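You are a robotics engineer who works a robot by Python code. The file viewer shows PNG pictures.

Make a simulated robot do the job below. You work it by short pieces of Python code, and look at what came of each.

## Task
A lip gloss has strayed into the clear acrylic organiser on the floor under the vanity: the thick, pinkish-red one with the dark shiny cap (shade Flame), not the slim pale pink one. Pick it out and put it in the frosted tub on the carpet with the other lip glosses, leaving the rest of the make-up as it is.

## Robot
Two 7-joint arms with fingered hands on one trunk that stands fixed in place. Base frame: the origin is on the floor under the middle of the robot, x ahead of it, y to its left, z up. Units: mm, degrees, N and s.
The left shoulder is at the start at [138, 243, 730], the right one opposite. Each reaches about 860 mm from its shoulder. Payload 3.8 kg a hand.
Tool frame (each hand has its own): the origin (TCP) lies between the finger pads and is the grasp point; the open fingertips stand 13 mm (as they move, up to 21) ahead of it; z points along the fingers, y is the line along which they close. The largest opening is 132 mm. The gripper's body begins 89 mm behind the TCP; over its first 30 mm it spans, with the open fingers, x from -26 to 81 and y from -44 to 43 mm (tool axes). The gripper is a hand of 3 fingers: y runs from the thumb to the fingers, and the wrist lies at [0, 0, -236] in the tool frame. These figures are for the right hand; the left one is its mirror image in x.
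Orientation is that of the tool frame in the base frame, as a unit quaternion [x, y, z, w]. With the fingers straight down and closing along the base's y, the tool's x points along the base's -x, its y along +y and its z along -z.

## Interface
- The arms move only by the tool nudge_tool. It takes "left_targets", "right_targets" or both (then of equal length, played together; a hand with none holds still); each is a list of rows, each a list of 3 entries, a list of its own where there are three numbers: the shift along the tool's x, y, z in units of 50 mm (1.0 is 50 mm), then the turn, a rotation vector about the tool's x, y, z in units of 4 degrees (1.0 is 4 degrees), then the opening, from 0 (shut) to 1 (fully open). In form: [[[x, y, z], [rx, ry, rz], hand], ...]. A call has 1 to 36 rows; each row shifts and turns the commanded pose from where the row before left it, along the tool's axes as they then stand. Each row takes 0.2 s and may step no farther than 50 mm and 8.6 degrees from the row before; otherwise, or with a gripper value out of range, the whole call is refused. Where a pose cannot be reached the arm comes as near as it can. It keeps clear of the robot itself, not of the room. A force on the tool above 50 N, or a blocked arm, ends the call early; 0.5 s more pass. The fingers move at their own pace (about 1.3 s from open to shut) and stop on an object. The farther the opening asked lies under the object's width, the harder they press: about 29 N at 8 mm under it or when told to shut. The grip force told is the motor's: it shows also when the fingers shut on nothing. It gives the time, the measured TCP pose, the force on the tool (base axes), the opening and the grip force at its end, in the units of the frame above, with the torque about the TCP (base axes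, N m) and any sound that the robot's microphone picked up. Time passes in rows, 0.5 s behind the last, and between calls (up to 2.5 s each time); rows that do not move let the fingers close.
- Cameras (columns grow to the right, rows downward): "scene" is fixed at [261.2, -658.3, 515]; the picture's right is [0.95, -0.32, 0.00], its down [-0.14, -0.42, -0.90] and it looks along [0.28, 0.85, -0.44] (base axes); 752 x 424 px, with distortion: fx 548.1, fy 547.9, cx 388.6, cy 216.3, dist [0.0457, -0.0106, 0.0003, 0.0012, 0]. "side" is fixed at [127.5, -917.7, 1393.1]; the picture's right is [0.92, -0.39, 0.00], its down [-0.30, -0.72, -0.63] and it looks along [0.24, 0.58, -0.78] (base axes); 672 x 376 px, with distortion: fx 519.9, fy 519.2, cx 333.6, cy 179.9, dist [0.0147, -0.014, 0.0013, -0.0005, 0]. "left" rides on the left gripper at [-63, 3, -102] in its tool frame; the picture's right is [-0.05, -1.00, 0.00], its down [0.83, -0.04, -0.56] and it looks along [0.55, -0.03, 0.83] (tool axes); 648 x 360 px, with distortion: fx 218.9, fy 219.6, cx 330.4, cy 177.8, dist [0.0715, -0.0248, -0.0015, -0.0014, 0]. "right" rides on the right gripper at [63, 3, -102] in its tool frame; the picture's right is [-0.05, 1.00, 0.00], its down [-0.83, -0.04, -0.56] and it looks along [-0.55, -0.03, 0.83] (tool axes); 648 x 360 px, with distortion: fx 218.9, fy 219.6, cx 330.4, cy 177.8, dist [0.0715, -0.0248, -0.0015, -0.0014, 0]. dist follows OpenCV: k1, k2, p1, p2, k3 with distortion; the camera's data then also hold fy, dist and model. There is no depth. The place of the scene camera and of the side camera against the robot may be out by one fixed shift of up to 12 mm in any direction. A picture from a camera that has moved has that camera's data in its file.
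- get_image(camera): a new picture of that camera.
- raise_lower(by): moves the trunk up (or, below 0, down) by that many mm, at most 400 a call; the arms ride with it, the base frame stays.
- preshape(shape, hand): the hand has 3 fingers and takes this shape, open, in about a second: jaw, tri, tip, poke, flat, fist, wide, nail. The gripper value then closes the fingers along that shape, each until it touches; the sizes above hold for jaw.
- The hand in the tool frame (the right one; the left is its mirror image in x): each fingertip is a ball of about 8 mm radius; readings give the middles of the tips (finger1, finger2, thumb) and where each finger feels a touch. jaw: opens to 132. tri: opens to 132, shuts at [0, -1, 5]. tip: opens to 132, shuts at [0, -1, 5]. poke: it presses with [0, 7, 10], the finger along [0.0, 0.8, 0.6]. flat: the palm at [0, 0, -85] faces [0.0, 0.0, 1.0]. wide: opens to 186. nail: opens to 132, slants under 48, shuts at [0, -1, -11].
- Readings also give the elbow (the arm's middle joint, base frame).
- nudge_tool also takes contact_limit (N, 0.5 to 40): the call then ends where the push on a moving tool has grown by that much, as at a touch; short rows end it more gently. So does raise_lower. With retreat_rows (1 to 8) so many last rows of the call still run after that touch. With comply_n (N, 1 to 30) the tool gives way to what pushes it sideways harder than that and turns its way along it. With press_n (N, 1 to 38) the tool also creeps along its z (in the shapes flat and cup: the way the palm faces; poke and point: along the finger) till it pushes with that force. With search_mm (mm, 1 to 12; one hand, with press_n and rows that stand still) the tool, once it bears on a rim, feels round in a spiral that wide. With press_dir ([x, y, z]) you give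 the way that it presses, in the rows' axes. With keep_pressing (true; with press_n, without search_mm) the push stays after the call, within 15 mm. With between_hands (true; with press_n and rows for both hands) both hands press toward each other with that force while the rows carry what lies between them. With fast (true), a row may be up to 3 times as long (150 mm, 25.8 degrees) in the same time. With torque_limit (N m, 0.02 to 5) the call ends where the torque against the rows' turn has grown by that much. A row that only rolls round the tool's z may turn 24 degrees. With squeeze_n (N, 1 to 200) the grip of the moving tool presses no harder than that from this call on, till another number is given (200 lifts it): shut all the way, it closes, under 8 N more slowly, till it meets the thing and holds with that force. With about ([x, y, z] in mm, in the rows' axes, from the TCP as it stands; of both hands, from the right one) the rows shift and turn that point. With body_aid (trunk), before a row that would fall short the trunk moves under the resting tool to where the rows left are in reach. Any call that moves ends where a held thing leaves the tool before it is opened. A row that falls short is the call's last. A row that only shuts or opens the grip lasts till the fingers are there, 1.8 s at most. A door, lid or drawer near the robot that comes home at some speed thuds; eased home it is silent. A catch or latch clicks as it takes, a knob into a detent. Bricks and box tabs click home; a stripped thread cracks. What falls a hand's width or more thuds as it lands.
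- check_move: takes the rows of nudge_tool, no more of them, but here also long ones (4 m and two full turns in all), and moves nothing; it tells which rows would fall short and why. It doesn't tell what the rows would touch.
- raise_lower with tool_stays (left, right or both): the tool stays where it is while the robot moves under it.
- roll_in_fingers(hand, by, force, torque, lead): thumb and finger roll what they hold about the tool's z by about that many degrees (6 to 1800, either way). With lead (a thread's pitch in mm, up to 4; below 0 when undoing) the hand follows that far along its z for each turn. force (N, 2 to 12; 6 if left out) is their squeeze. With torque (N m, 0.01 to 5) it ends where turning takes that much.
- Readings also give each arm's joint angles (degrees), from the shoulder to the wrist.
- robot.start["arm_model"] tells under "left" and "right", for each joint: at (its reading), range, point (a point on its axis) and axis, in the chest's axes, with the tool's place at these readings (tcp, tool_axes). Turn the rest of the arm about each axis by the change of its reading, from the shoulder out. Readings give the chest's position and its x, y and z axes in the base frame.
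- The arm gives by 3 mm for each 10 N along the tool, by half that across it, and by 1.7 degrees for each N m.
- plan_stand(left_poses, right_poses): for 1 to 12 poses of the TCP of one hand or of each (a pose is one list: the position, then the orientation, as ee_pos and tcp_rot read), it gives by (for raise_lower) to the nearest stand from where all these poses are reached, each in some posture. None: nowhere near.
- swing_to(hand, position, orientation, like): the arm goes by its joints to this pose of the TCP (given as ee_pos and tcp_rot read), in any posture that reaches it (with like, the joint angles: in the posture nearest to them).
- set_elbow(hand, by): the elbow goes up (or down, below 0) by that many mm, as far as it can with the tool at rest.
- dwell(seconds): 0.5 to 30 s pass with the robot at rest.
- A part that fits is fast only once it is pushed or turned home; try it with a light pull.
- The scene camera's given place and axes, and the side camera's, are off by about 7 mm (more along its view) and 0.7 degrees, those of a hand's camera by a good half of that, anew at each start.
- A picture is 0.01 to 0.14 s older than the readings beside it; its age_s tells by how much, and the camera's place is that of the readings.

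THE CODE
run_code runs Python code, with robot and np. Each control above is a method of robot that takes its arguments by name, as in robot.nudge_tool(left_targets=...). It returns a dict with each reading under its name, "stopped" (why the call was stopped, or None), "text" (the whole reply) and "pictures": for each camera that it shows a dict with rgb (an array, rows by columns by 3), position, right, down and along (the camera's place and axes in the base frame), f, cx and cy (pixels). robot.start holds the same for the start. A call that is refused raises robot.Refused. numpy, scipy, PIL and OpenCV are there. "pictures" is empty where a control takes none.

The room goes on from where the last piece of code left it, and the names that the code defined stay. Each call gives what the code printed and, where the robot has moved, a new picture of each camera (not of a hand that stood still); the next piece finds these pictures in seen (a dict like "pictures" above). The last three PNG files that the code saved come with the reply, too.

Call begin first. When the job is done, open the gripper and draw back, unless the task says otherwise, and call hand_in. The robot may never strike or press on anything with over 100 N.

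Request:
begin()

```text
The code runs in /workdir/runs/start0.
clock: 0.0
left_ee_pos: [258.4, 267.8, 267.2]
left_tcp_rot: [-0.001, 1.0, 0.0, -0.001]
left_contact_force: [-0.4, -0.8, 0.1]
left_moment: [0.02, 0.02, 0.02]
left_gripper_width: 131.7
left_grasp_force: 0.0
left_shape: jaw
left_fingertips: [[-11.8, 73.3, 4.5], [11.8, 73.8, 4.7], [0.9, -75.4, 3.6]]
left_joint angles: [8.4, 29.1, -4.4, 142.2, 17.8, -98.5, 117.1]
left_elbow: [-10.6, 393.1, 486.7]
right_ee_pos: [620.1, -111.4, 376.9]
right_tcp_rot: [-0.001, 1.0, 0.0, 0.0]
right_contact_force: [0.7, -0.9, 0.5]
right_moment: [-0.01, 0.01, 0.0]
right_gripper_width: 131.7
right_grasp_force: 0.0
right_shape: jaw
right_fingertips: [[11.9, 73.8, 4.9], [-11.9, 74.2, 5.3], [-0.5, -75.2, 3.9]]
right_joint angles: [101.9, 48.1, -54.9, 88.8, 66.5, -93.4, -31.3]
right_elbow: [440.8, -349.4, 608.1]
trunk travel left (down, up): [-50.0, 432.0]
chest position: [122.4, 0.3, 745.3]
chest axes: [[0.6821, 0.0003, -0.7312], [-0.0004, 1.0, 0.0], [0.7312, 0.0003, 0.6821]]
at 0 s; pictures: scene, right, left, side
```

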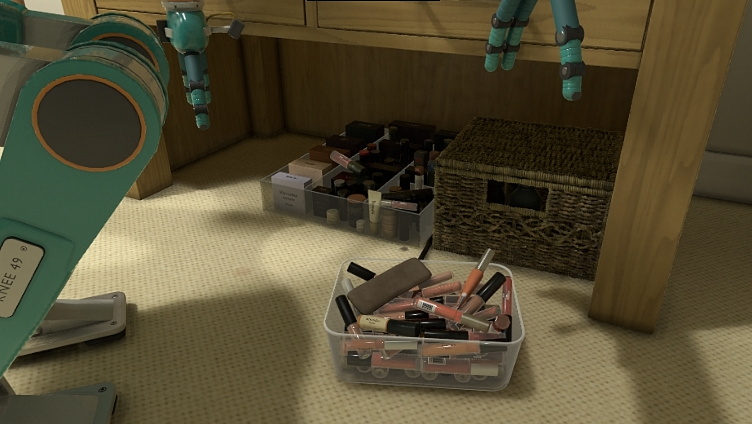

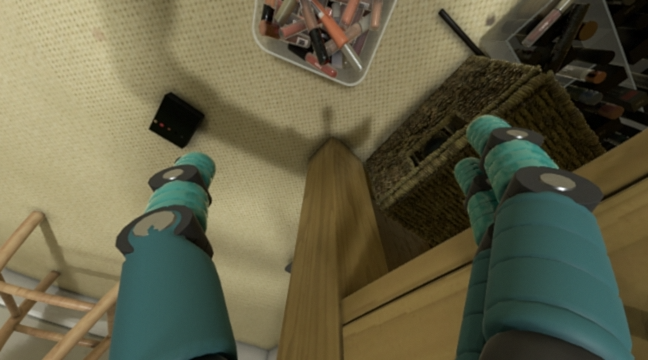

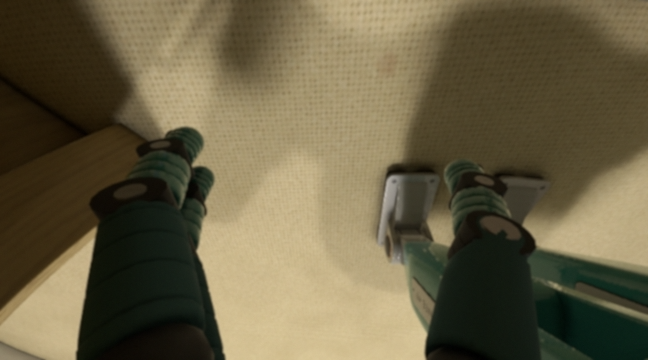

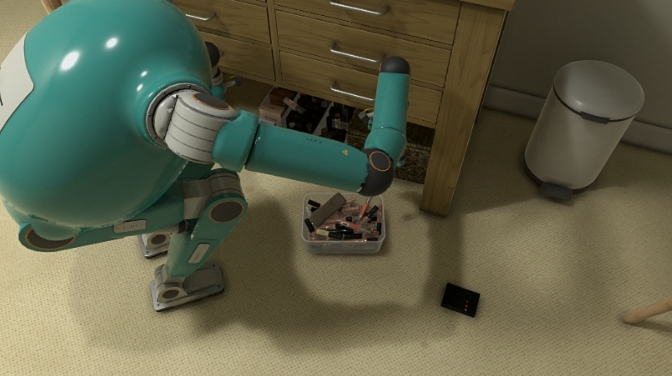

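```python
import numpy as np, cv2, json
from PIL import Image
print(robot.start.keys())
print(robot.start['text'] if 'text' in robot.start else '')
for k,v in robot.start['pictures'].items():
    print(k,{a:b for a,b in v.items() if a!='rgb'})
print(robot.start['arm_model'])
P=robot.start['pictures']
def crop(p,box,s,name,gamma=1.0):
    a=p['rgb'] if isinstance(p,dict) else p
    a=(255*(a/255.)**gamma).astype(np.uint8)
    im=Image.fromarray(a).crop(box)
    im=im.resize((im.width*s,im.height*s),Image.BICUBIC); im.save(name)
crop(P['scene'],(240,90,480,270),5,'a.png',0.65)
crop(P['side'],(200,40,460,270),4,'b.png',0.7)
crop(P['right'],(420,0,648,160),5,'c.png',0.6)
```

```text
dict_keys(['stopped', 'text', 'clock', 'left_ee_pos', 'left_tcp_rot', 'left_contact_force', 'left_moment', 'left_gripper_width', 'left_grasp_force', 'left_shape', 'left_fingertips', 'left_joint angles', 'left_elbow', 'right_ee_pos', 'right_tcp_rot', 'right_contact_force', 'right_moment', 'right_gripper_width', 'right_grasp_force', 'right_shape', 'right_fingertips', 'right_joint angles', 'right_elbow', 'trunk travel left (down, up)', 'chest position', 'chest axes', 'pictures', 'arm_model'])
clock: 0.0
left_ee_pos: [258.4, 267.8, 267.2]
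left_tcp_rot: [-0.001, 1.0, 0.0, -0.001]
left_contact_force: [-0.4, -0.8, 0.1]
left_moment: [0.02, 0.02, 0.02]
left_gripper_width: 131.7
left_grasp_force: 0.0
left_shape: jaw
left_fingertips: [[-11.8, 73.3, 4.5], [11.8, 73.8, 4.7], [0.9, -75.4, 3.6]]
left_joint angles: [8.4, 29.1, -4.4, 142.2, 17.8, -98.5, 117.1]
left_elbow: [-10.6, 393.1, 486.7]
right_ee_pos: [620.1, -111.4, 376.9]
right_tcp_rot: [-0.001, 1.0, 0.0, 0.0]
right_contact_force: [0.7, -0.9, 0.5]
right_moment: [-0.01, 0.01, 0.0]
right_gripper_width: 131.7
right_grasp_force: 0.0
right_shape: jaw
right_fingertips: [[11.9, 73.8, 4.9], [-11.9, 74.2, 5.3], [-0.5, -75.2, 3.9]]
right_joint angles: [101.9, 48.1, -54.9, 88.8, 66.5, -93.4, -31.3]
right_elbow: [440.8, -349.4, 608.1]
trunk travel left (down, up): [-50.0, 432.0]
chest position: [122.4, 0.3, 745.3]
chest axes: [[0.6821, 0.0003, -0.7312], [-0.0004, 1.0, 0.0], [0.7312, 0.0003, 0.6821]]
scene {'position': array([ 261.2, -658.3,  515. ]), 'right': array([ 0.9485, -0.3168,  0.    ]), 'down': array([-0.14  , -0.4191, -0.8971]), 'along': array([ 0.2842,  0.8509, -0.4419]), 'f': 548.1, 'cx': 388.6, 'cy': 216.3, 'fy': 547.9, 'dist': array([ 0.0457, -0.0106,  0.0003,  0.0012,  0.    ]), 'model': 'radial', 'age_s': 0.085}
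right {'position': array([ 557.2, -107.4,  481.1]), 'right': array([ 5.080e-02,  9.987e-01, -4.000e-04]), 'down': array([ 0.8306, -0.042 ,  0.5553]), 'along': array([ 0.5546, -0.0285, -0.8316]), 'f': 218.9, 'cx': 330.4, 'cy': 177.8, 'fy': 219.6, 'dist': array([ 0.0715, -0.0248, -0.0015, -0.0014,  0.    ]), 'model': 'radial', 'age_s': 0.025}
left {'position': array([321.9, 270.2, 369.1]), 'right': array([ 5.280e-02, -9.986e-01, -3.000e-04]), 'down': array([-0.8301, -0.044 ,  0.556 ]), 'along': array([-0.5552, -0.0291, -0.8313]), 'f': 218.9, 'cx': 330.4, 'cy': 177.8, 'fy': 219.6, 'dist': array([ 0.0715, -0.0248, -0.0015, -0.0014,  0.    ]), 'model': 'radial', 'age_s': 0.029}
side {'position': array([ 127.5, -917.7, 1393.1]), 'right': array([ 0.9205, -0.3907,  0.    ]), 'down': array([-0.3049, -0.7185, -0.6251]), 'along': array([ 0.2442,  0.5755, -0.7805]), 'f': 519.9, 'cx': 333.6, 'cy': 179.9, 'fy': 519.2, 'dist': array([ 0.0147, -0.014 ,  0.0013, -0.0005,  0.    ]), 'model': 'radial', 'age_s': 0.052}
{'left': {'at': [8.41, 29.11, -4.43, 142.24, 17.84, -98.54, 117.09], 'range': [[-66.0, 170.0], [-23.0, 147.0], [-147.0, 147.0], [2.0, 144.0], [-164.0, 164.0], [-115.0, 115.0], [-172.0, 172.0]], 'point': [[20.0, 173.9, 0.0], [23.0, 242.8, 0.2], [36.8, 289.6, -83.3], [98.4, 395.4, -275.2], [171.0, 358.7, -217.5], [270.6, 267.7, -66.7], [310.8, 267.7, -104.2]], 'axis': [[0.0, -0.9553, -0.2955], [0.9892, -0.0432, 0.1398], [-0.1432, -0.4834, 0.8636], [-0.0463, -0.8684, -0.4937], [-0.4922, 0.4499, -0.7452], [-0.3104, -0.8905, -0.3327], [-0.7312, 0.0, 0.6822]], 'slides': [False, False, False, False, False, False, False], 'tcp': [443.4, 267.7, -227.9], 'tool_axes': [[-0.6822, -0.0005, -0.7312], [-0.0003, 1.0, -0.0003], [0.7312, 0.0, -0.6822]]}, 'right': {'at': [101.88, 48.05, -54.92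, 88.8, 66.53, -93.4, -31.28], 'range': [[-66.0, 170.0], [-23.0, 147.0], [-147.0, 147.0], [2.0, 144.0], [-164.0, 164.0], [-115.0, 115.0], [-172.0, 172.0]], 'point': [[20.0, -173.9, 0.0], [40.0, -235.6, 23.5], [121.2, -278.0, 54.5], [319.4, -351.3, 139.0], [373.6, -283.5, 188.1], [436.4, -110.8, 272.9], [476.6, -110.8, 235.4]], 'axis': [[0.0, -0.9553, 0.2955], [0.2058, -0.2892, -0.9349], [0.84, -0.4379, 0.3204], [-0.4569, -0.2526, 0.8529], [0.3101, 0.8534, 0.4189], [0.5828, -0.5188, 0.6255], [0.7315, -0.0005, -0.6819]], 'slides': [False, False, False, False, False, False, False], 'tcp': [609.3, -110.9, 111.7], 'tool_axes': [[-0.6819, -0.0005, -0.7315], [0.0, 1.0, -0.0007], [0.7315, -0.0005, -0.6819]]}}
at 0 s; pictures: a.png, b.png, c.png
```

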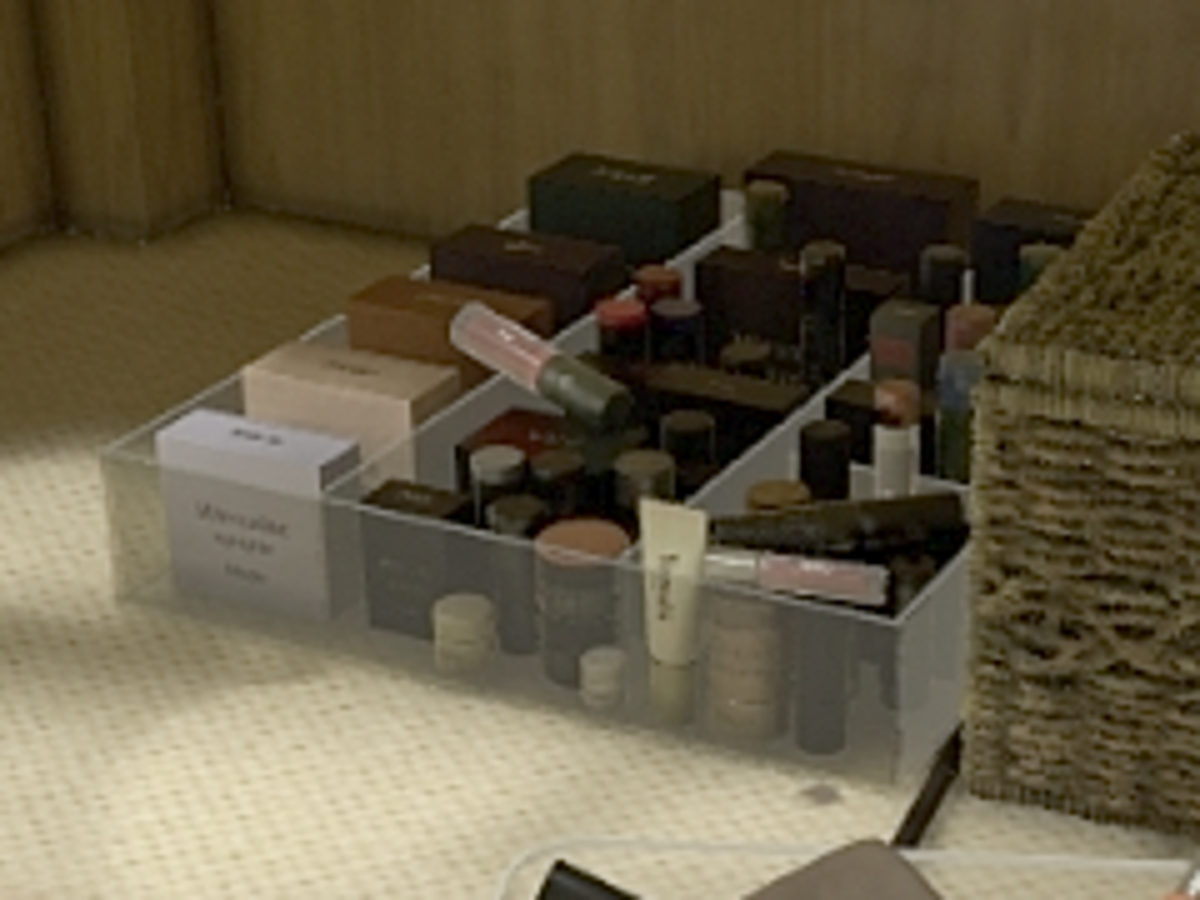

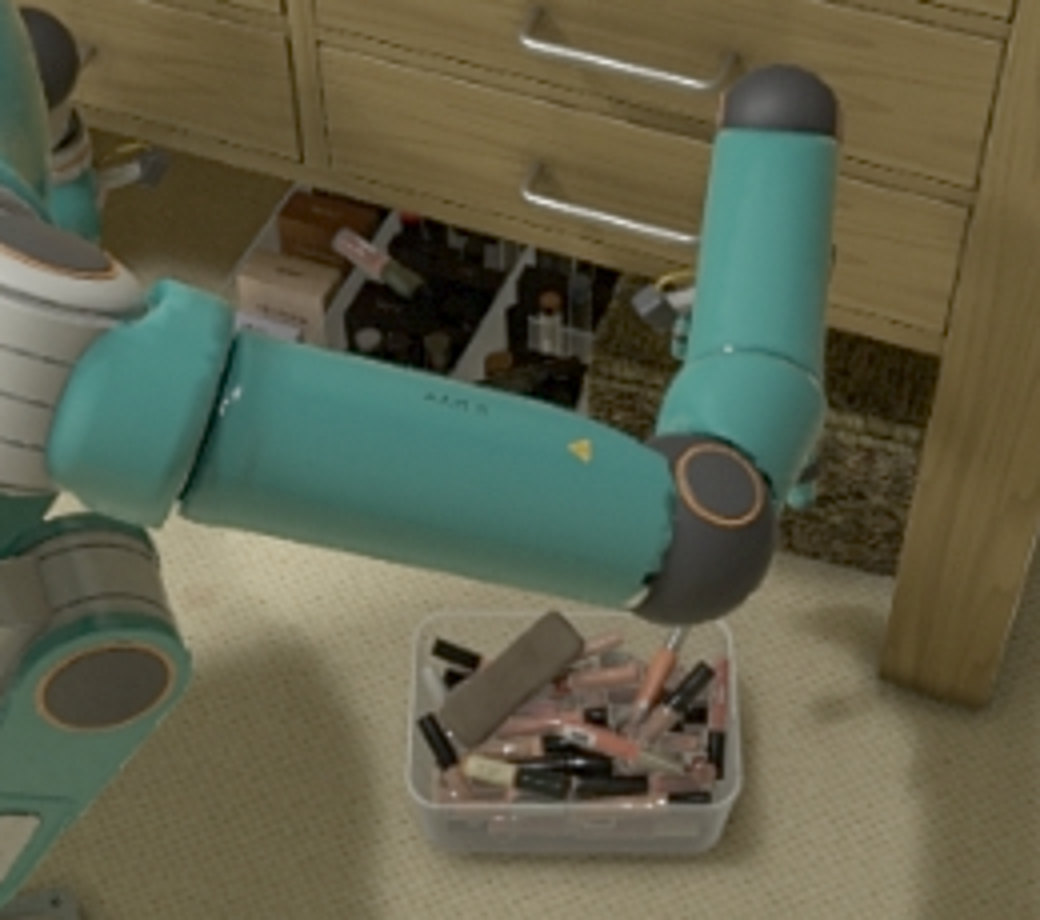

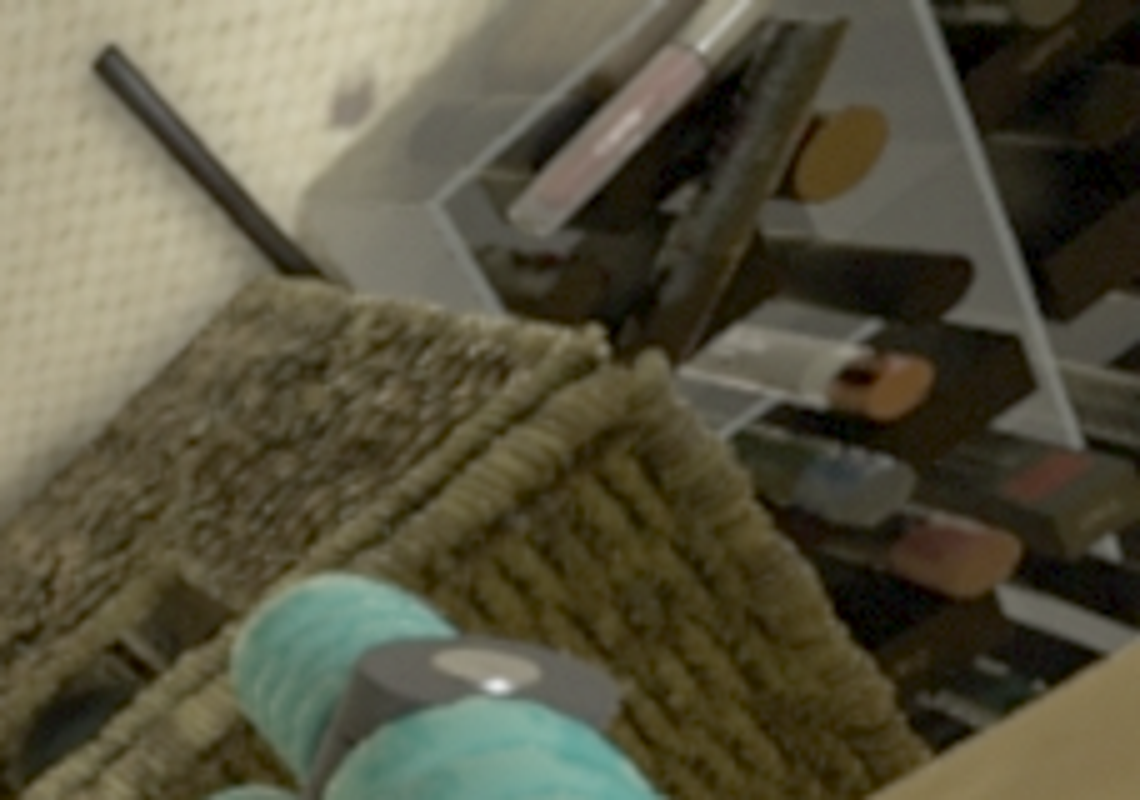

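```python
from scipy.spatial.transform import Rotation as Rot
np.set_printoptions(precision=1,suppress=True,linewidth=150)
def Kof(p): return np.array([[p['f'],0,p['cx']],[0,p.get('fy',p['f']),p['cy']],[0,0,1.]])
def ray(p,uv):
    n=cv2.undistortPointsIter(np.array([[uv]],float),Kof(p),np.array(p['dist'],float),None,None,(3,50,1e-9))[0,0]
    d=n[0]*np.array(p['right'])+n[1]*np.array(p['down'])+np.array(p['along'])
    return np.array(p['position'],float),d/np.linalg.norm(d)
def onz(p,uv,z=0):
    o,d=ray(p,uv); return o+d*(z-o[2])/d[2]
def tri(*obs):
    A=np.zeros((3,3));b=np.zeros(3);rs=[]
    for p,uv in obs:
        o,d=ray(p,uv);M=np.eye(3)-np.outer(d,d);A+=M;b+=M@o;rs.append((o,M))
    x=np.linalg.solve(A,b)
    return x,[round(float(np.linalg.norm(M@(x-o))),1) for o,M in rs]
def proj(p,X):
    X=np.atleast_2d(np.array(X,float))-np.array(p['position'])
    C=np.stack([X@np.array(p['right']),X@np.array(p['down']),X@np.array(p['along'])],1)
    return cv2.projectPoints(C,np.zeros(3),np.zeros(3),Kof(p),np.array(p['dist'],float))[0][:,0]
S=P['scene'];D=P['side'];Rr=P['right'];L=P['left']
print('gloss end',tri((S,(240+462/5,90+322/5)),(D,(200+341/4,40+238/4))))
print('gloss mid',tri((S,(240+548/5,90+372/5)),(D,(200+385/4,40+268/4))))
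print('gloss cap',tri((S,(240+622/5,90+408/5)),(D,(200+416/4,40+286/4))))
print('leg floor',onz(S,(588,318)),onz(S,(653,334)),onz(D,(420,209)),onz(D,(447,216)),onz(Rr,(331,137)))
print('left leg floor',onz(S,(172,185)),onz(S,(141,199)), 'back',onz(S,(285,131)),onz(S,(268,138)),onz(S,(250,137)))
print('org floor',onz(S,(263,210)),onz(S,(419,248)))
print('basket floor',onz(S,(434,249)),onz(S,(595,279)))
print('tub rim')
for a,b in [((337,260),(304,195)),((517,263),(382,196)),((522,343),(383,240)),((325,330),(303,239))]:
    print(tri((S,a),(D,b)))
crop(S,(0,0,752,424),2,'a.png',0.75)
crop(D,(0,0,672,376),2,'b.png',0.75)
```

```text
gloss end (array([505.6, 433.7, 115.7]), [6.4, 6.4])
gloss mid (array([532.5, 394.2, 103.7]), [6.1, 6.1])
gloss cap (array([556.2, 373.5,  91.8]), [3.7, 3.7])
leg floor [770.7 -98.8   0. ] [ 836.4 -160.3    0. ] [ 776.7 -114.2    0. ] [ 843.9 -172.9    0. ] [ 763.6 -116.6   -0. ]
left leg floor [155.  658.1   0. ] [ 90.9 594.1   0. ] back [ 477.4 1002.9    0. ] [418.5 949.4   0. ] [368.7 975.7   0. ]
org floor [343.3 449.3   0. ] [604.  185.6   0. ]
basket floor [629.6 173.    0. ] [850.9  -9.5   0. ]
tub rim
(array([413.4,   8.4, 111.4]), [7.6, 7.6])
(array([636.4, -95.8, 121.7]), [0.5, 0.5])
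(array([ 575.2, -222.9,   96.2]), [3.9, 3.9])
(array([ 359. , -137.3,  106.9]), [3.2, 3.2])
at 0 s; pictures: a.png, b.png
```

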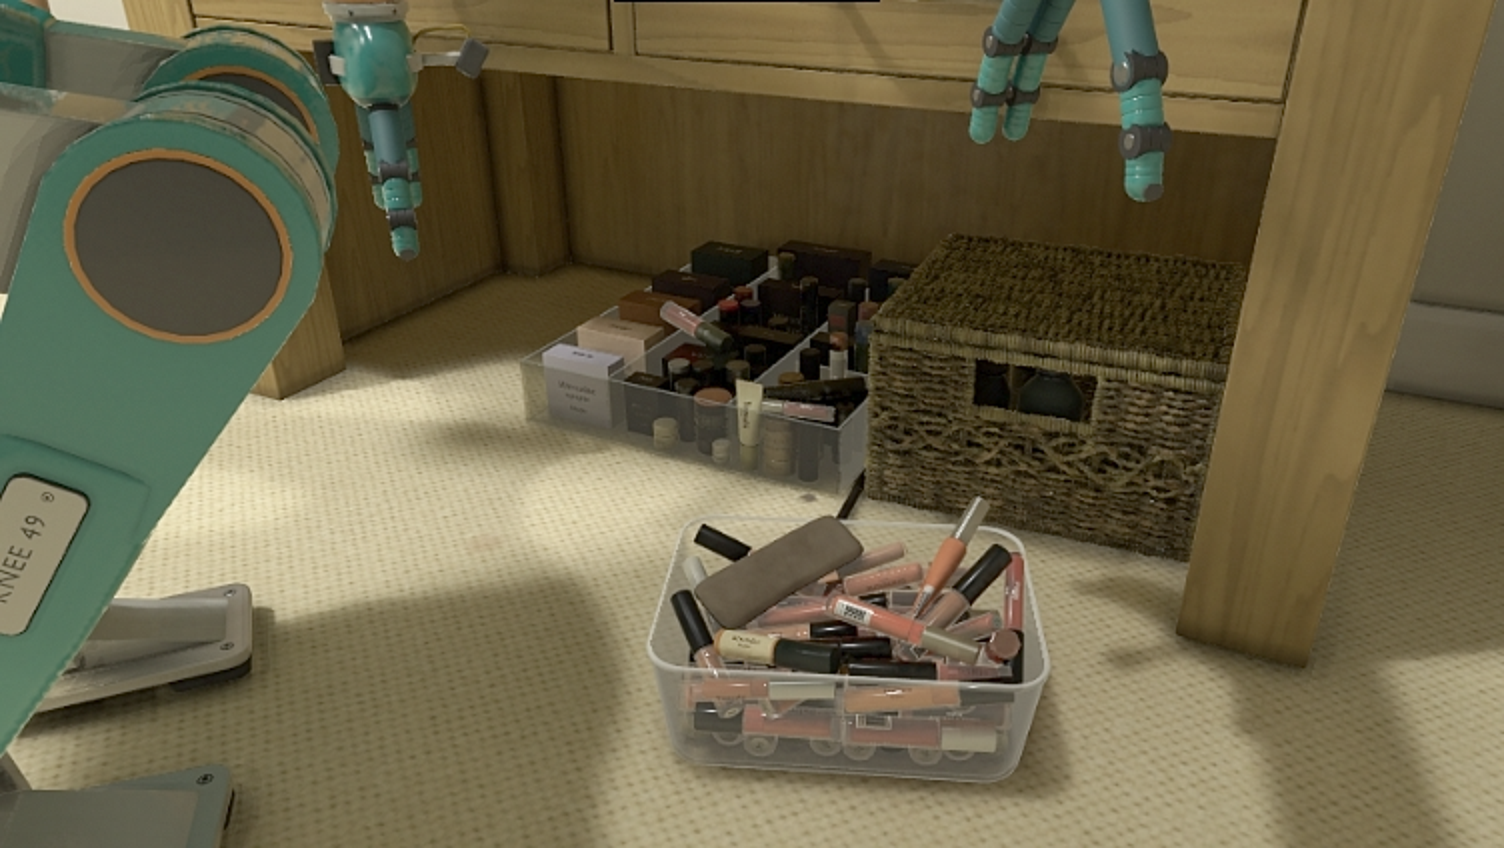

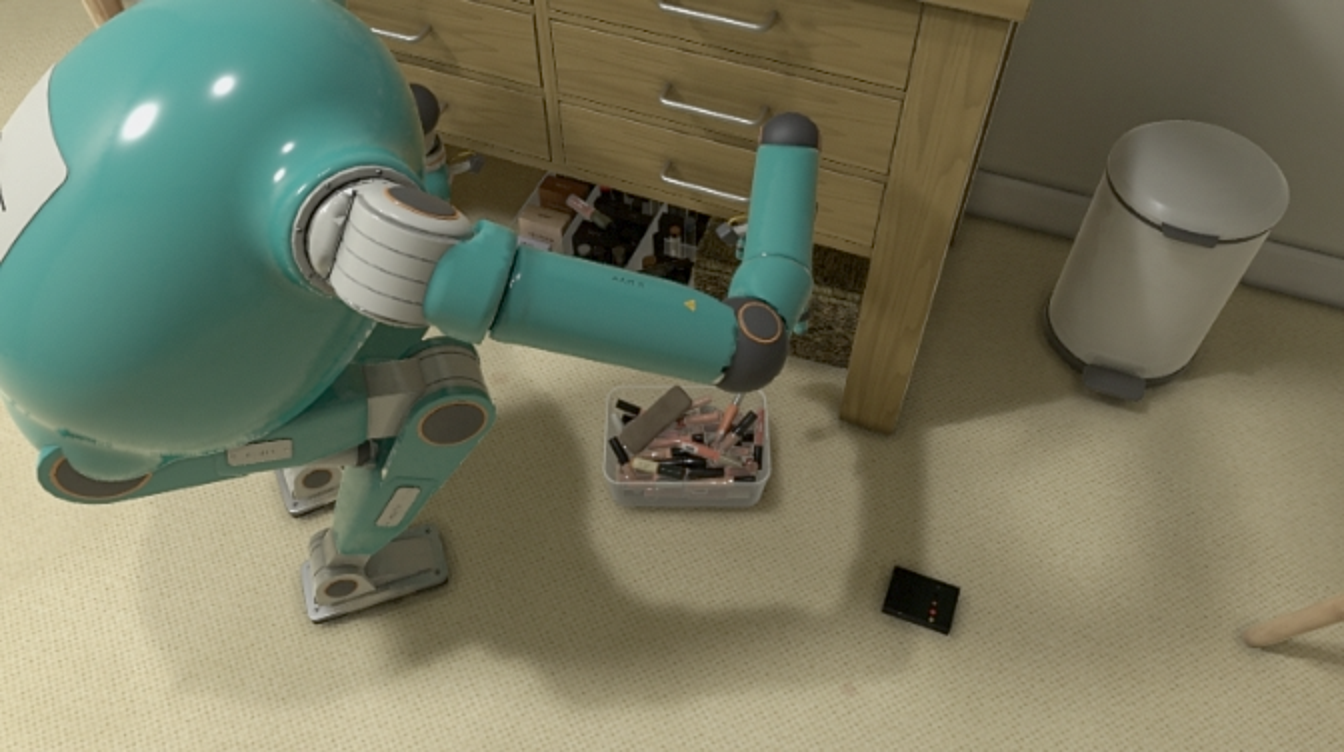

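```python
crop(S,(200,0,480,80),5,'a.png',0.75)
crop(S,(480,0,752,110),5,'b.png',0.75)
# features seen by both fixed cameras
print('drawer R lower-right corner',tri((S,(1283/2,101/2)),(D,(871/2,250/2))))
print('drawer R lower-left corner',tri((S,(635/2,54/2)),(D,(564/2,163/2))))
print('drawer L lower-right corner',tri((S,(611/2,51/2)),(D,(550/2,160/2))))
print('apron bottom at right leg',tri((S,(1274/2,138/2)),(D,(869/2,259/2))))
print('drawer R corner with right cam',tri((S,(1283/2,101/2)),(D,(871/2,250/2)),(Rr,(343,326))))
def onplane(p,uv,n,c):
    o,d=ray(p,uv); return o+d*(c-o@n)/(d@n)
n0=np.array([1,1,0])/2**.5
for c in (470,485,500):
    print(c,onplane(S,(1274/2,138/2),n0,c),onplane(S,(495/2,70/2),n0,c),onplane(S,(880/2,104/2),n0,c))
# fixed camera checks via fingertips
def Rq(q): return Rot.from_quat(q).as_matrix()
for h in('left','right'):
    T=np.array(robot.start[h+'_ee_pos']);R=Rq(robot.start[h+'_tcp_rot'])
    tips=np.array(robot.start[h+'_fingertips'])@R.T+T
    print(h,tips,proj(S,tips))
```

```text
drawer R lower-right corner (array([ 759.6, -116.4,  400.9]), [3.7, 3.7])
drawer R lower-left corner (array([439. , 203.6, 404.1]), [3.2, 3.2])
drawer L lower-right corner (array([422.7, 216.2, 405.3]), [2.7, 2.7])
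apron bottom at right leg (array([ 762.7, -112.2,  378.5]), [3.8, 3.8])
drawer R corner with right cam (array([ 764.3, -109.4,  396. ]), [4.5, 5.1, 2.9])
470 [ 766.7 -102.   377. ] [341.5 323.2 380.1] [584.5  80.1 379.2]
485 [776.8 -90.9 374.2] [343.1 342.8 377.4] [591.   94.9 376.5]
500 [786.9 -79.8 371.4] [344.7 362.4 374.7] [597.5 109.6 373.8]
left [[270.  341.1 262.7]
 [246.4 341.6 262.5]
 [257.6 192.4 263.6]] [[212.6 105.7]
 [198.4 106.7]
 [208.5 130.2]]
right [[ 608.1  -37.6  372. ]
 [ 631.9  -37.2  371.6]
 [ 620.8 -186.6  373. ]] [[494.3  72.3]
 [511.   71.3]
 [575.6  98.7]]
at 0 s; pictures: a.png, b.png
```

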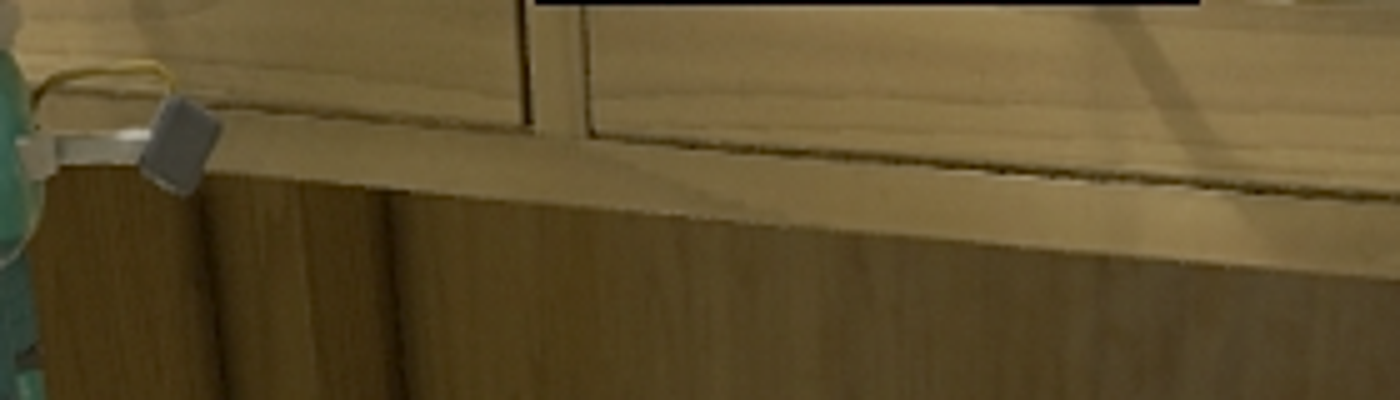

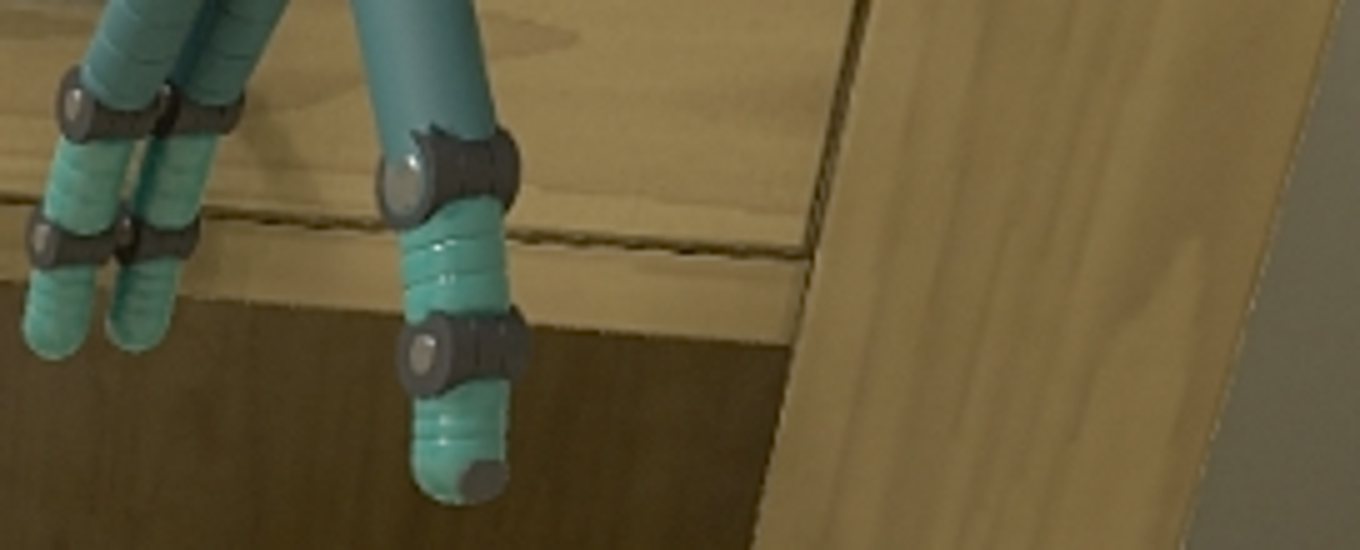

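```python
from scipy.spatial.transform import Slerp
st=dict(robot.start)
U=np.array([1,1,0])/2**.5;V=np.array([-1,1,0])/2**.5;Z=np.array([0,0,1.])
B=np.stack([U,V,Z],1)
def uvz(p): return np.array(p)@B
def base(q): return B@np.array(q,float)
def pose(h): return np.array(st[h+'_ee_pos'],float),Rq(st[h+'_tcp_rot'])
def upd(r):
    for k,v in r.items():
        if k!='pictures': st[k]=v
    return r
grip={'left':1.0,'right':1.0}
def rows_to(h,way,g=None,step=30,astep=6,start=None):
    p0,R0=start or pose(h); rows=[]
    if g is None: g=grip[h]
    for p1,R1 in way:
        p1=np.array(p1,float)
        if R1 is None: R1=R0
        rv=Rot.from_matrix(R0.T@R1).as_rotvec()
        n=max(1,int(np.ceil(np.linalg.norm(p1-p0)/step)),int(np.ceil(np.degrees(np.linalg.norm(rv))/astep)))
        for i in range(n):
            Ri=R0@Rot.from_rotvec(rv*i/n).as_matrix()
            rows.append([(Ri.T@(p1-p0)/n/50).tolist(),(np.degrees(rv)/n/4).tolist(),float(g)])
        p0,R0=p1,R1
    return rows
def show(h):
    p,R=pose(h)
    print(h,'tcp',p,'uvz',uvz(p),'F',st[h+'_contact_force'],'w',st[h+'_gripper_width'],'gf',st[h+'_grasp_force'],'\n  J',st[h+'_joint angles'],'elbow uvz',uvz(st[h+'_elbow']),'wrist uvz',uvz(p-236*R[:,2]),'stopped',st['stopped'])
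def go(h,way,g=None,step=30,astep=6,**kw):
    rows=rows_to(h,way,g,step,astep)
    if g is not None: grip[h]=g
    r=upd(robot.nudge_tool(**{h+'_targets':rows},**kw)); show(h); return r
def chk(h,way,**kw):
    r=robot.check_move(**{h+'_targets':rows_to(h,way,**kw)}); print(r['text']); return r
print('knee',tri((S,(89,123)),(D,(226,212))))
chk('right',[((480,-112,270),None)])
r=go('right',[((540,-112,377),None),((480,-112,270),None)])
print(r['text'])
p=r['pictures']['right'];T1=r['pictures'];st1=dict(st)
crop(p,(150,0,510,300),4,'a.png',0.8)
```

```text
knee (array([ 169.7, -164. ,  383.7]), [1.1, 1.1])
every row is in reach
right fingertips at the last pose, as now bent (base frame): [[467.0, -38.0, 266.0], [491.0, -38.0, 266.0], [479.0, -187.0, 267.0]]
right tcp [ 478.  -112.2  270.5] uvz [ 258.7 -417.3  270.5] F [-0.4, -0.5, -0.3] w 131.7 gf 0.1 
  J [83.5, 50.4, -61.0, 109.5, 52.0, -86.9, -15.5] elbow uvz [ -10.5 -542.9  538.7] wrist uvz [ 258.7 -416.7  506.5] stopped None
clock: 2.1
left_ee_pos: [258.4, 267.8, 267.2]
left_tcp_rot: [-0.001, 1.0, 0.0, -0.001]
left_contact_force: [0.7, -0.6, -0.4]
left_moment: [-0.01, -0.01, -0.03]
left_gripper_width: 131.7
left_grasp_force: 0.1
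left_shape: jaw
left_fingertips: [[-11.8, 73.3, 4.5], [11.8, 73.8, 4.7], [0.9, -75.4, 3.6]]
left_joint angles: [8.4, 29.1, -4.4, 142.3, 17.8, -98.5, 117.1]
left_elbow: [-10.6, 393.1, 486.7]
right_ee_pos: [478.0, -112.2, 270.5]
right_tcp_rot: [-0.001, 1.0, -0.001, 0.001]
right_contact_force: [-0.4, -0.5, -0.3]
right_moment: [-0.02, 0.01, 0.02]
right_gripper_width: 131.7
right_grasp_force: 0.1
right_shape: jaw
right_fingertips: [[11.9, 73.8, 4.9], [-11.9, 74.2, 5.3], [-0.5, -75.2, 3.9]]
right_joint angles: [83.5, 50.4, -61.0, 109.5, 52.0, -86.9, -15.5]
right_elbow: [376.5, -391.3, 538.7]
right joints allow a turn about the tool's z of: [240.0, -170.0]
trunk travel left (down, up): [-50.0, 432.0]
chest position: [122.4, 0.3, 745.3]
chest axes: [[0.6822, 0.0, -0.7312], [0.0, 1.0, 0.0], [0.7312, 0.0, 0.6822]]
Traceback (most recent call last):
  File "code4", line 40, in <module>
    p=r['pictures']['right'];T1=r['pictures'];st1=dict(st)
      ~~~~~~~~~~~~~^^^^^^^^^
KeyError: 'right'
at 2 s; pictures: scene, right, side
```

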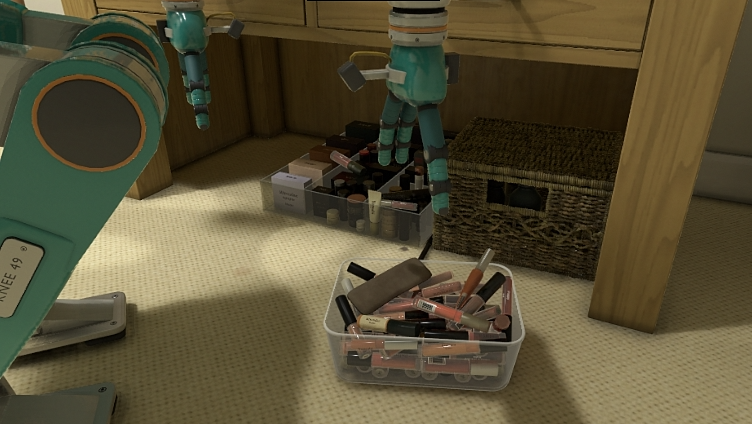

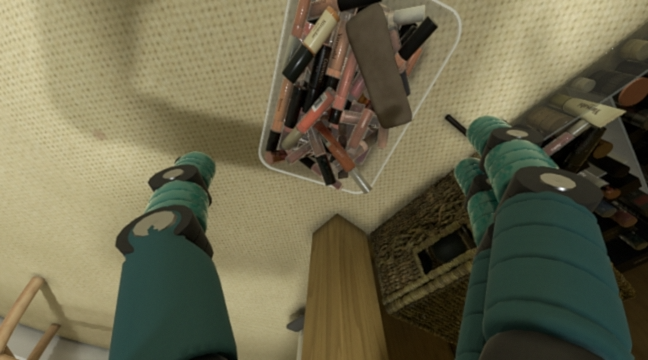

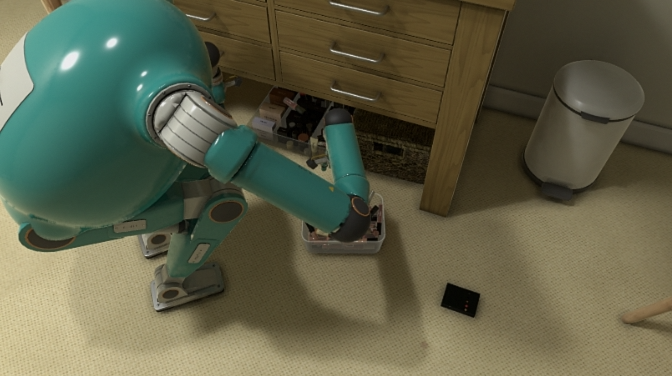

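```python
T1=dict(seen);st1=dict(st)
crop(T1['scene'],(360,120,480,230),8,'b.png',0.8)
r=go('right',[((420,-112,230),None)])
def snap(c): return robot.get_image(camera=c)['pictures'][c]
T2={c:snap(c) for c in('right','scene')};st2=dict(st)
crop(T2['right'],(200,0,520,260),4,'a.png',0.8)
crop(T2['scene'],(310,230,540,400),6,'c.png',0.8)
```

```text
right tcp [ 420.6 -111.6  230.4] uvz [ 218.5 -376.3  230.4] F [-0.3, 0.2, -0.3] w 131.7 gf 0.1 
  J [77.4, 49.7, -65.9, 113.6, 44.0, -84.0, -9.9] elbow uvz [ -36.  -529.8  518.3] wrist uvz [ 218.2 -376.   466.4] stopped None
at 3 s; pictures: scene, right, side, b.png, a.png, c.png
```

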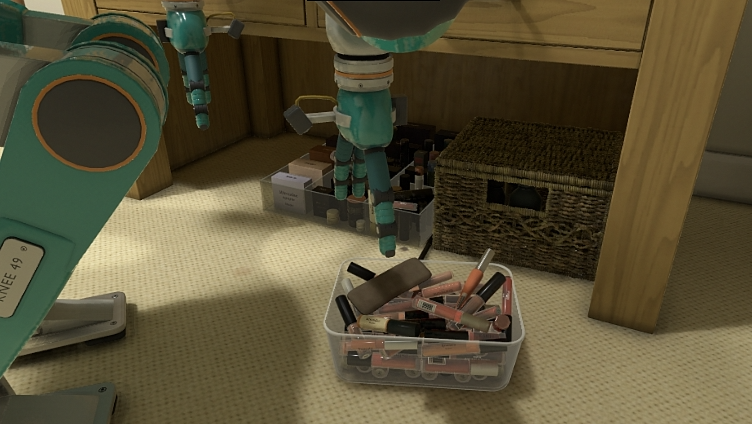

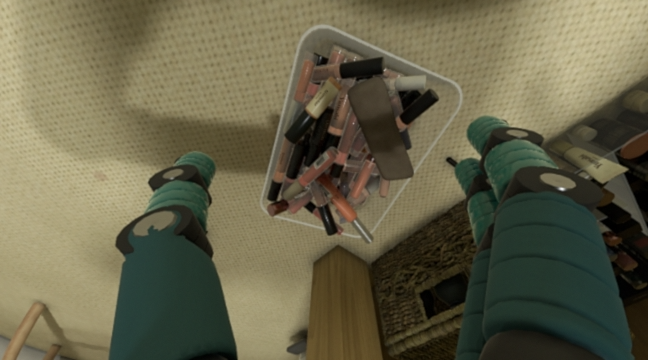

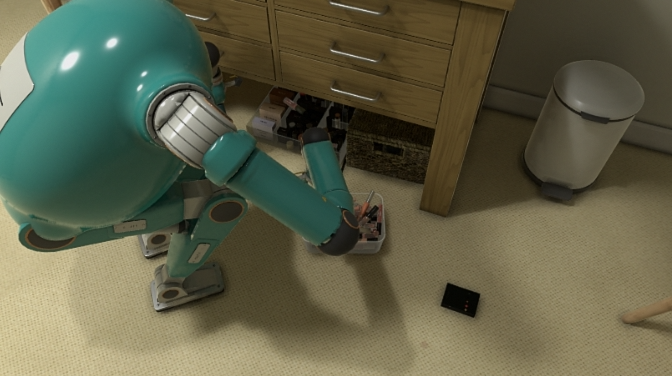

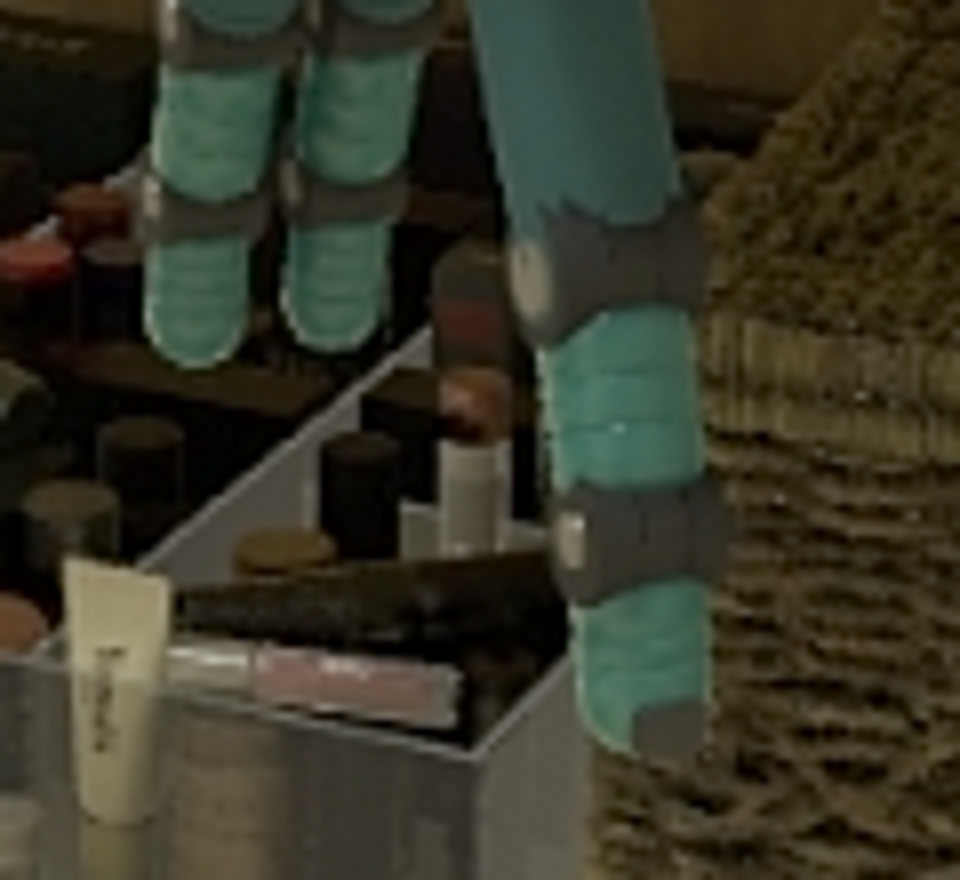

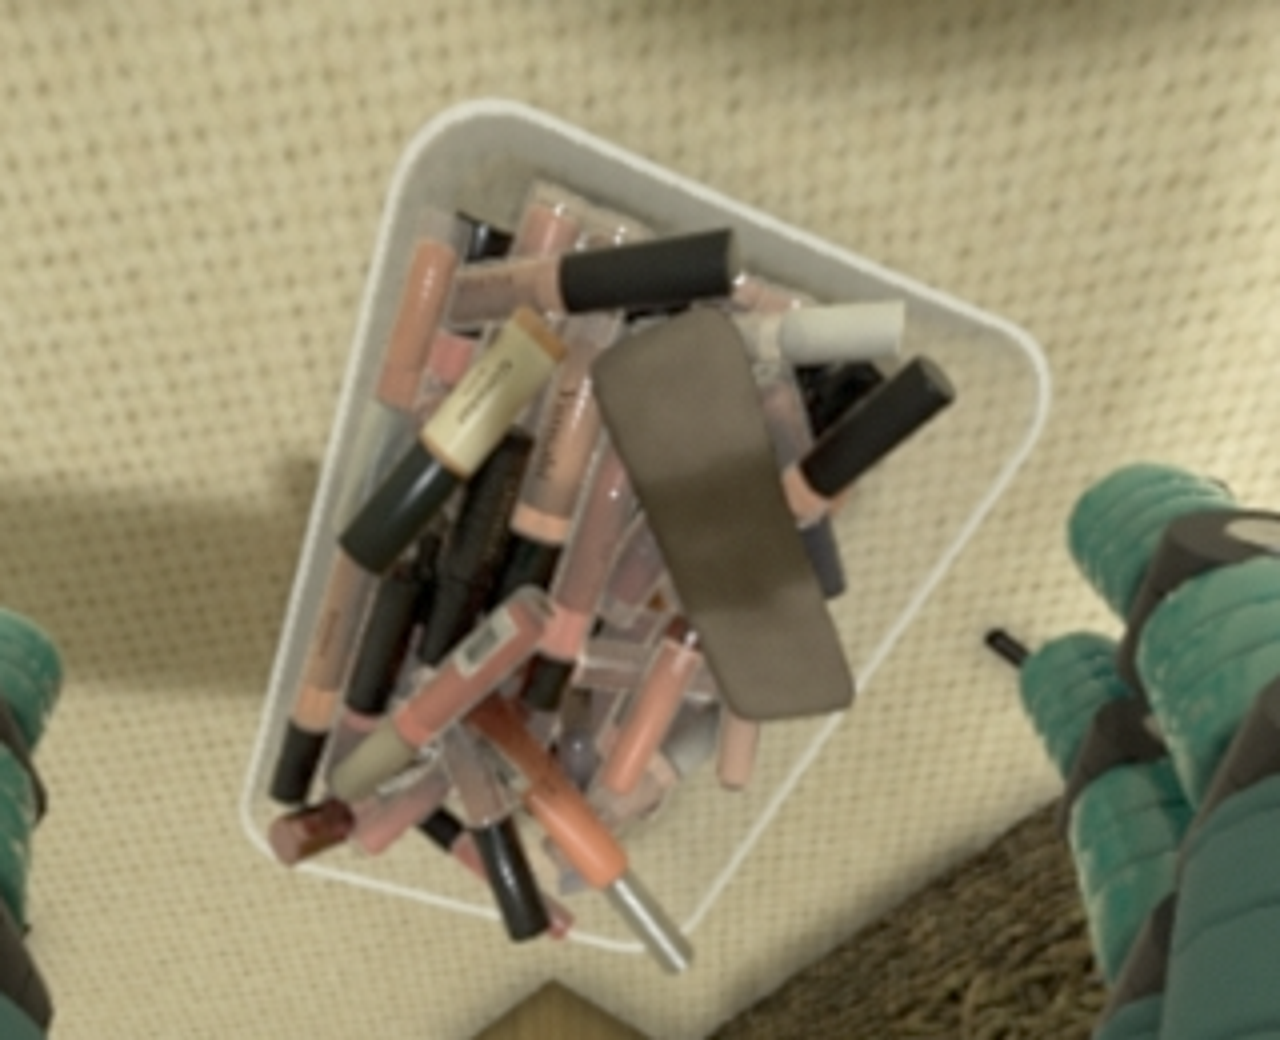

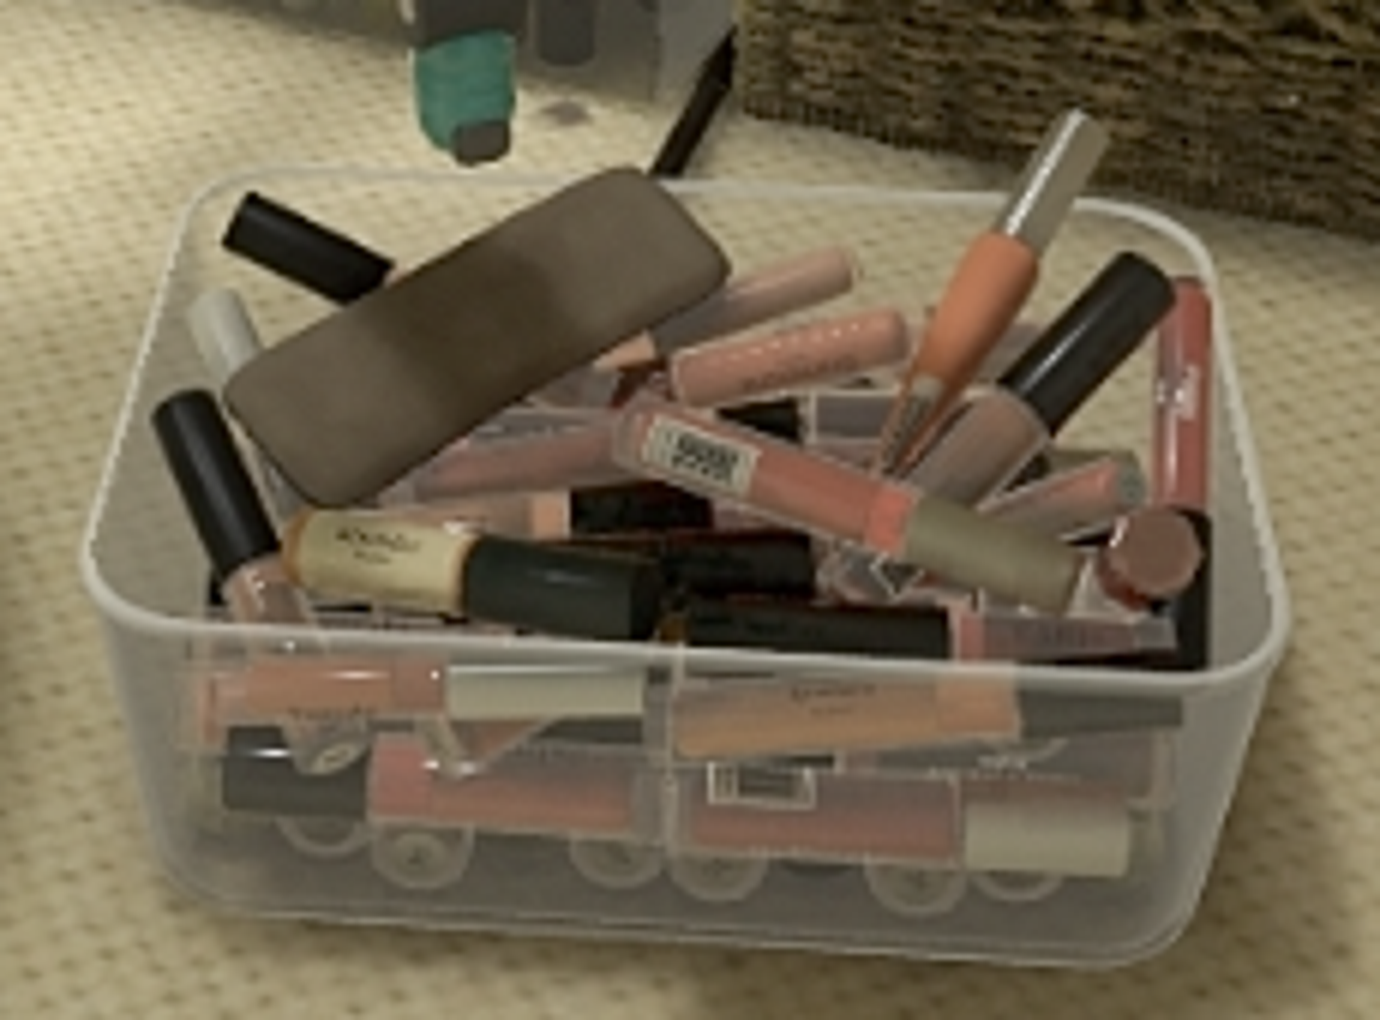

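```python
print('handle low',uvz(onplane(D,(333,88),U,425)),uvz(onplane(D,(374,100),U,425)))
r=go('right',[((470,-130,330),None),((600,-360,430),None)])
r=upd(robot.raise_lower(by=-50));show('left');show('right');print(st['chest position'],st['chest axes'],st['trunk travel left (down, up)'])
```

```text
handle low [ 425.  -339.8  461.5] [ 425.  -456.   458.3]
right tcp [ 599.5 -360.5  429.6] uvz [ 169.  -678.8  429.6] F [-0.9, -0.3, 1.0] w 131.7 gf 0.0 
  J [87.6, 82.9, -42.5, 96.3, 82.3, -87.0, -55.3] elbow uvz [-118.9 -597.7  684.9] wrist uvz [ 169.  -678.8  665.6] stopped None
left tcp [257.2 267.7 218.7] uvz [371.2   7.4 218.7] F [0.1, 0.3, -0.7] w 131.7 gf 0.1 
  J [7.3, 3.7, 6.4, 140.6, 5.5, -100.2, 90.1] elbow uvz [160.  213.2 431. ] wrist uvz [371.5   7.1 454.7] stopped None
right tcp [ 601.6 -359.   380.1] uvz [ 171.5 -679.2  380.1] F [0.3, 0.3, 1.1] w 131.7 gf 0.1 
  J [77.2, 76.8, -27.2, 97.2, 74.9, -93.4, -56.2] elbow uvz [-112.8 -594.3  610. ] wrist uvz [ 171.5 -679.2  616.1] stopped None
[130.4, 0.3, 710.5] [[0.6746, 0.0, -0.7381], [0.0, 1.0, 0.0], [0.7381, 0.0, 0.6746]] [0.0, 482.0]
at 8 s; pictures: scene, right, left, side
```

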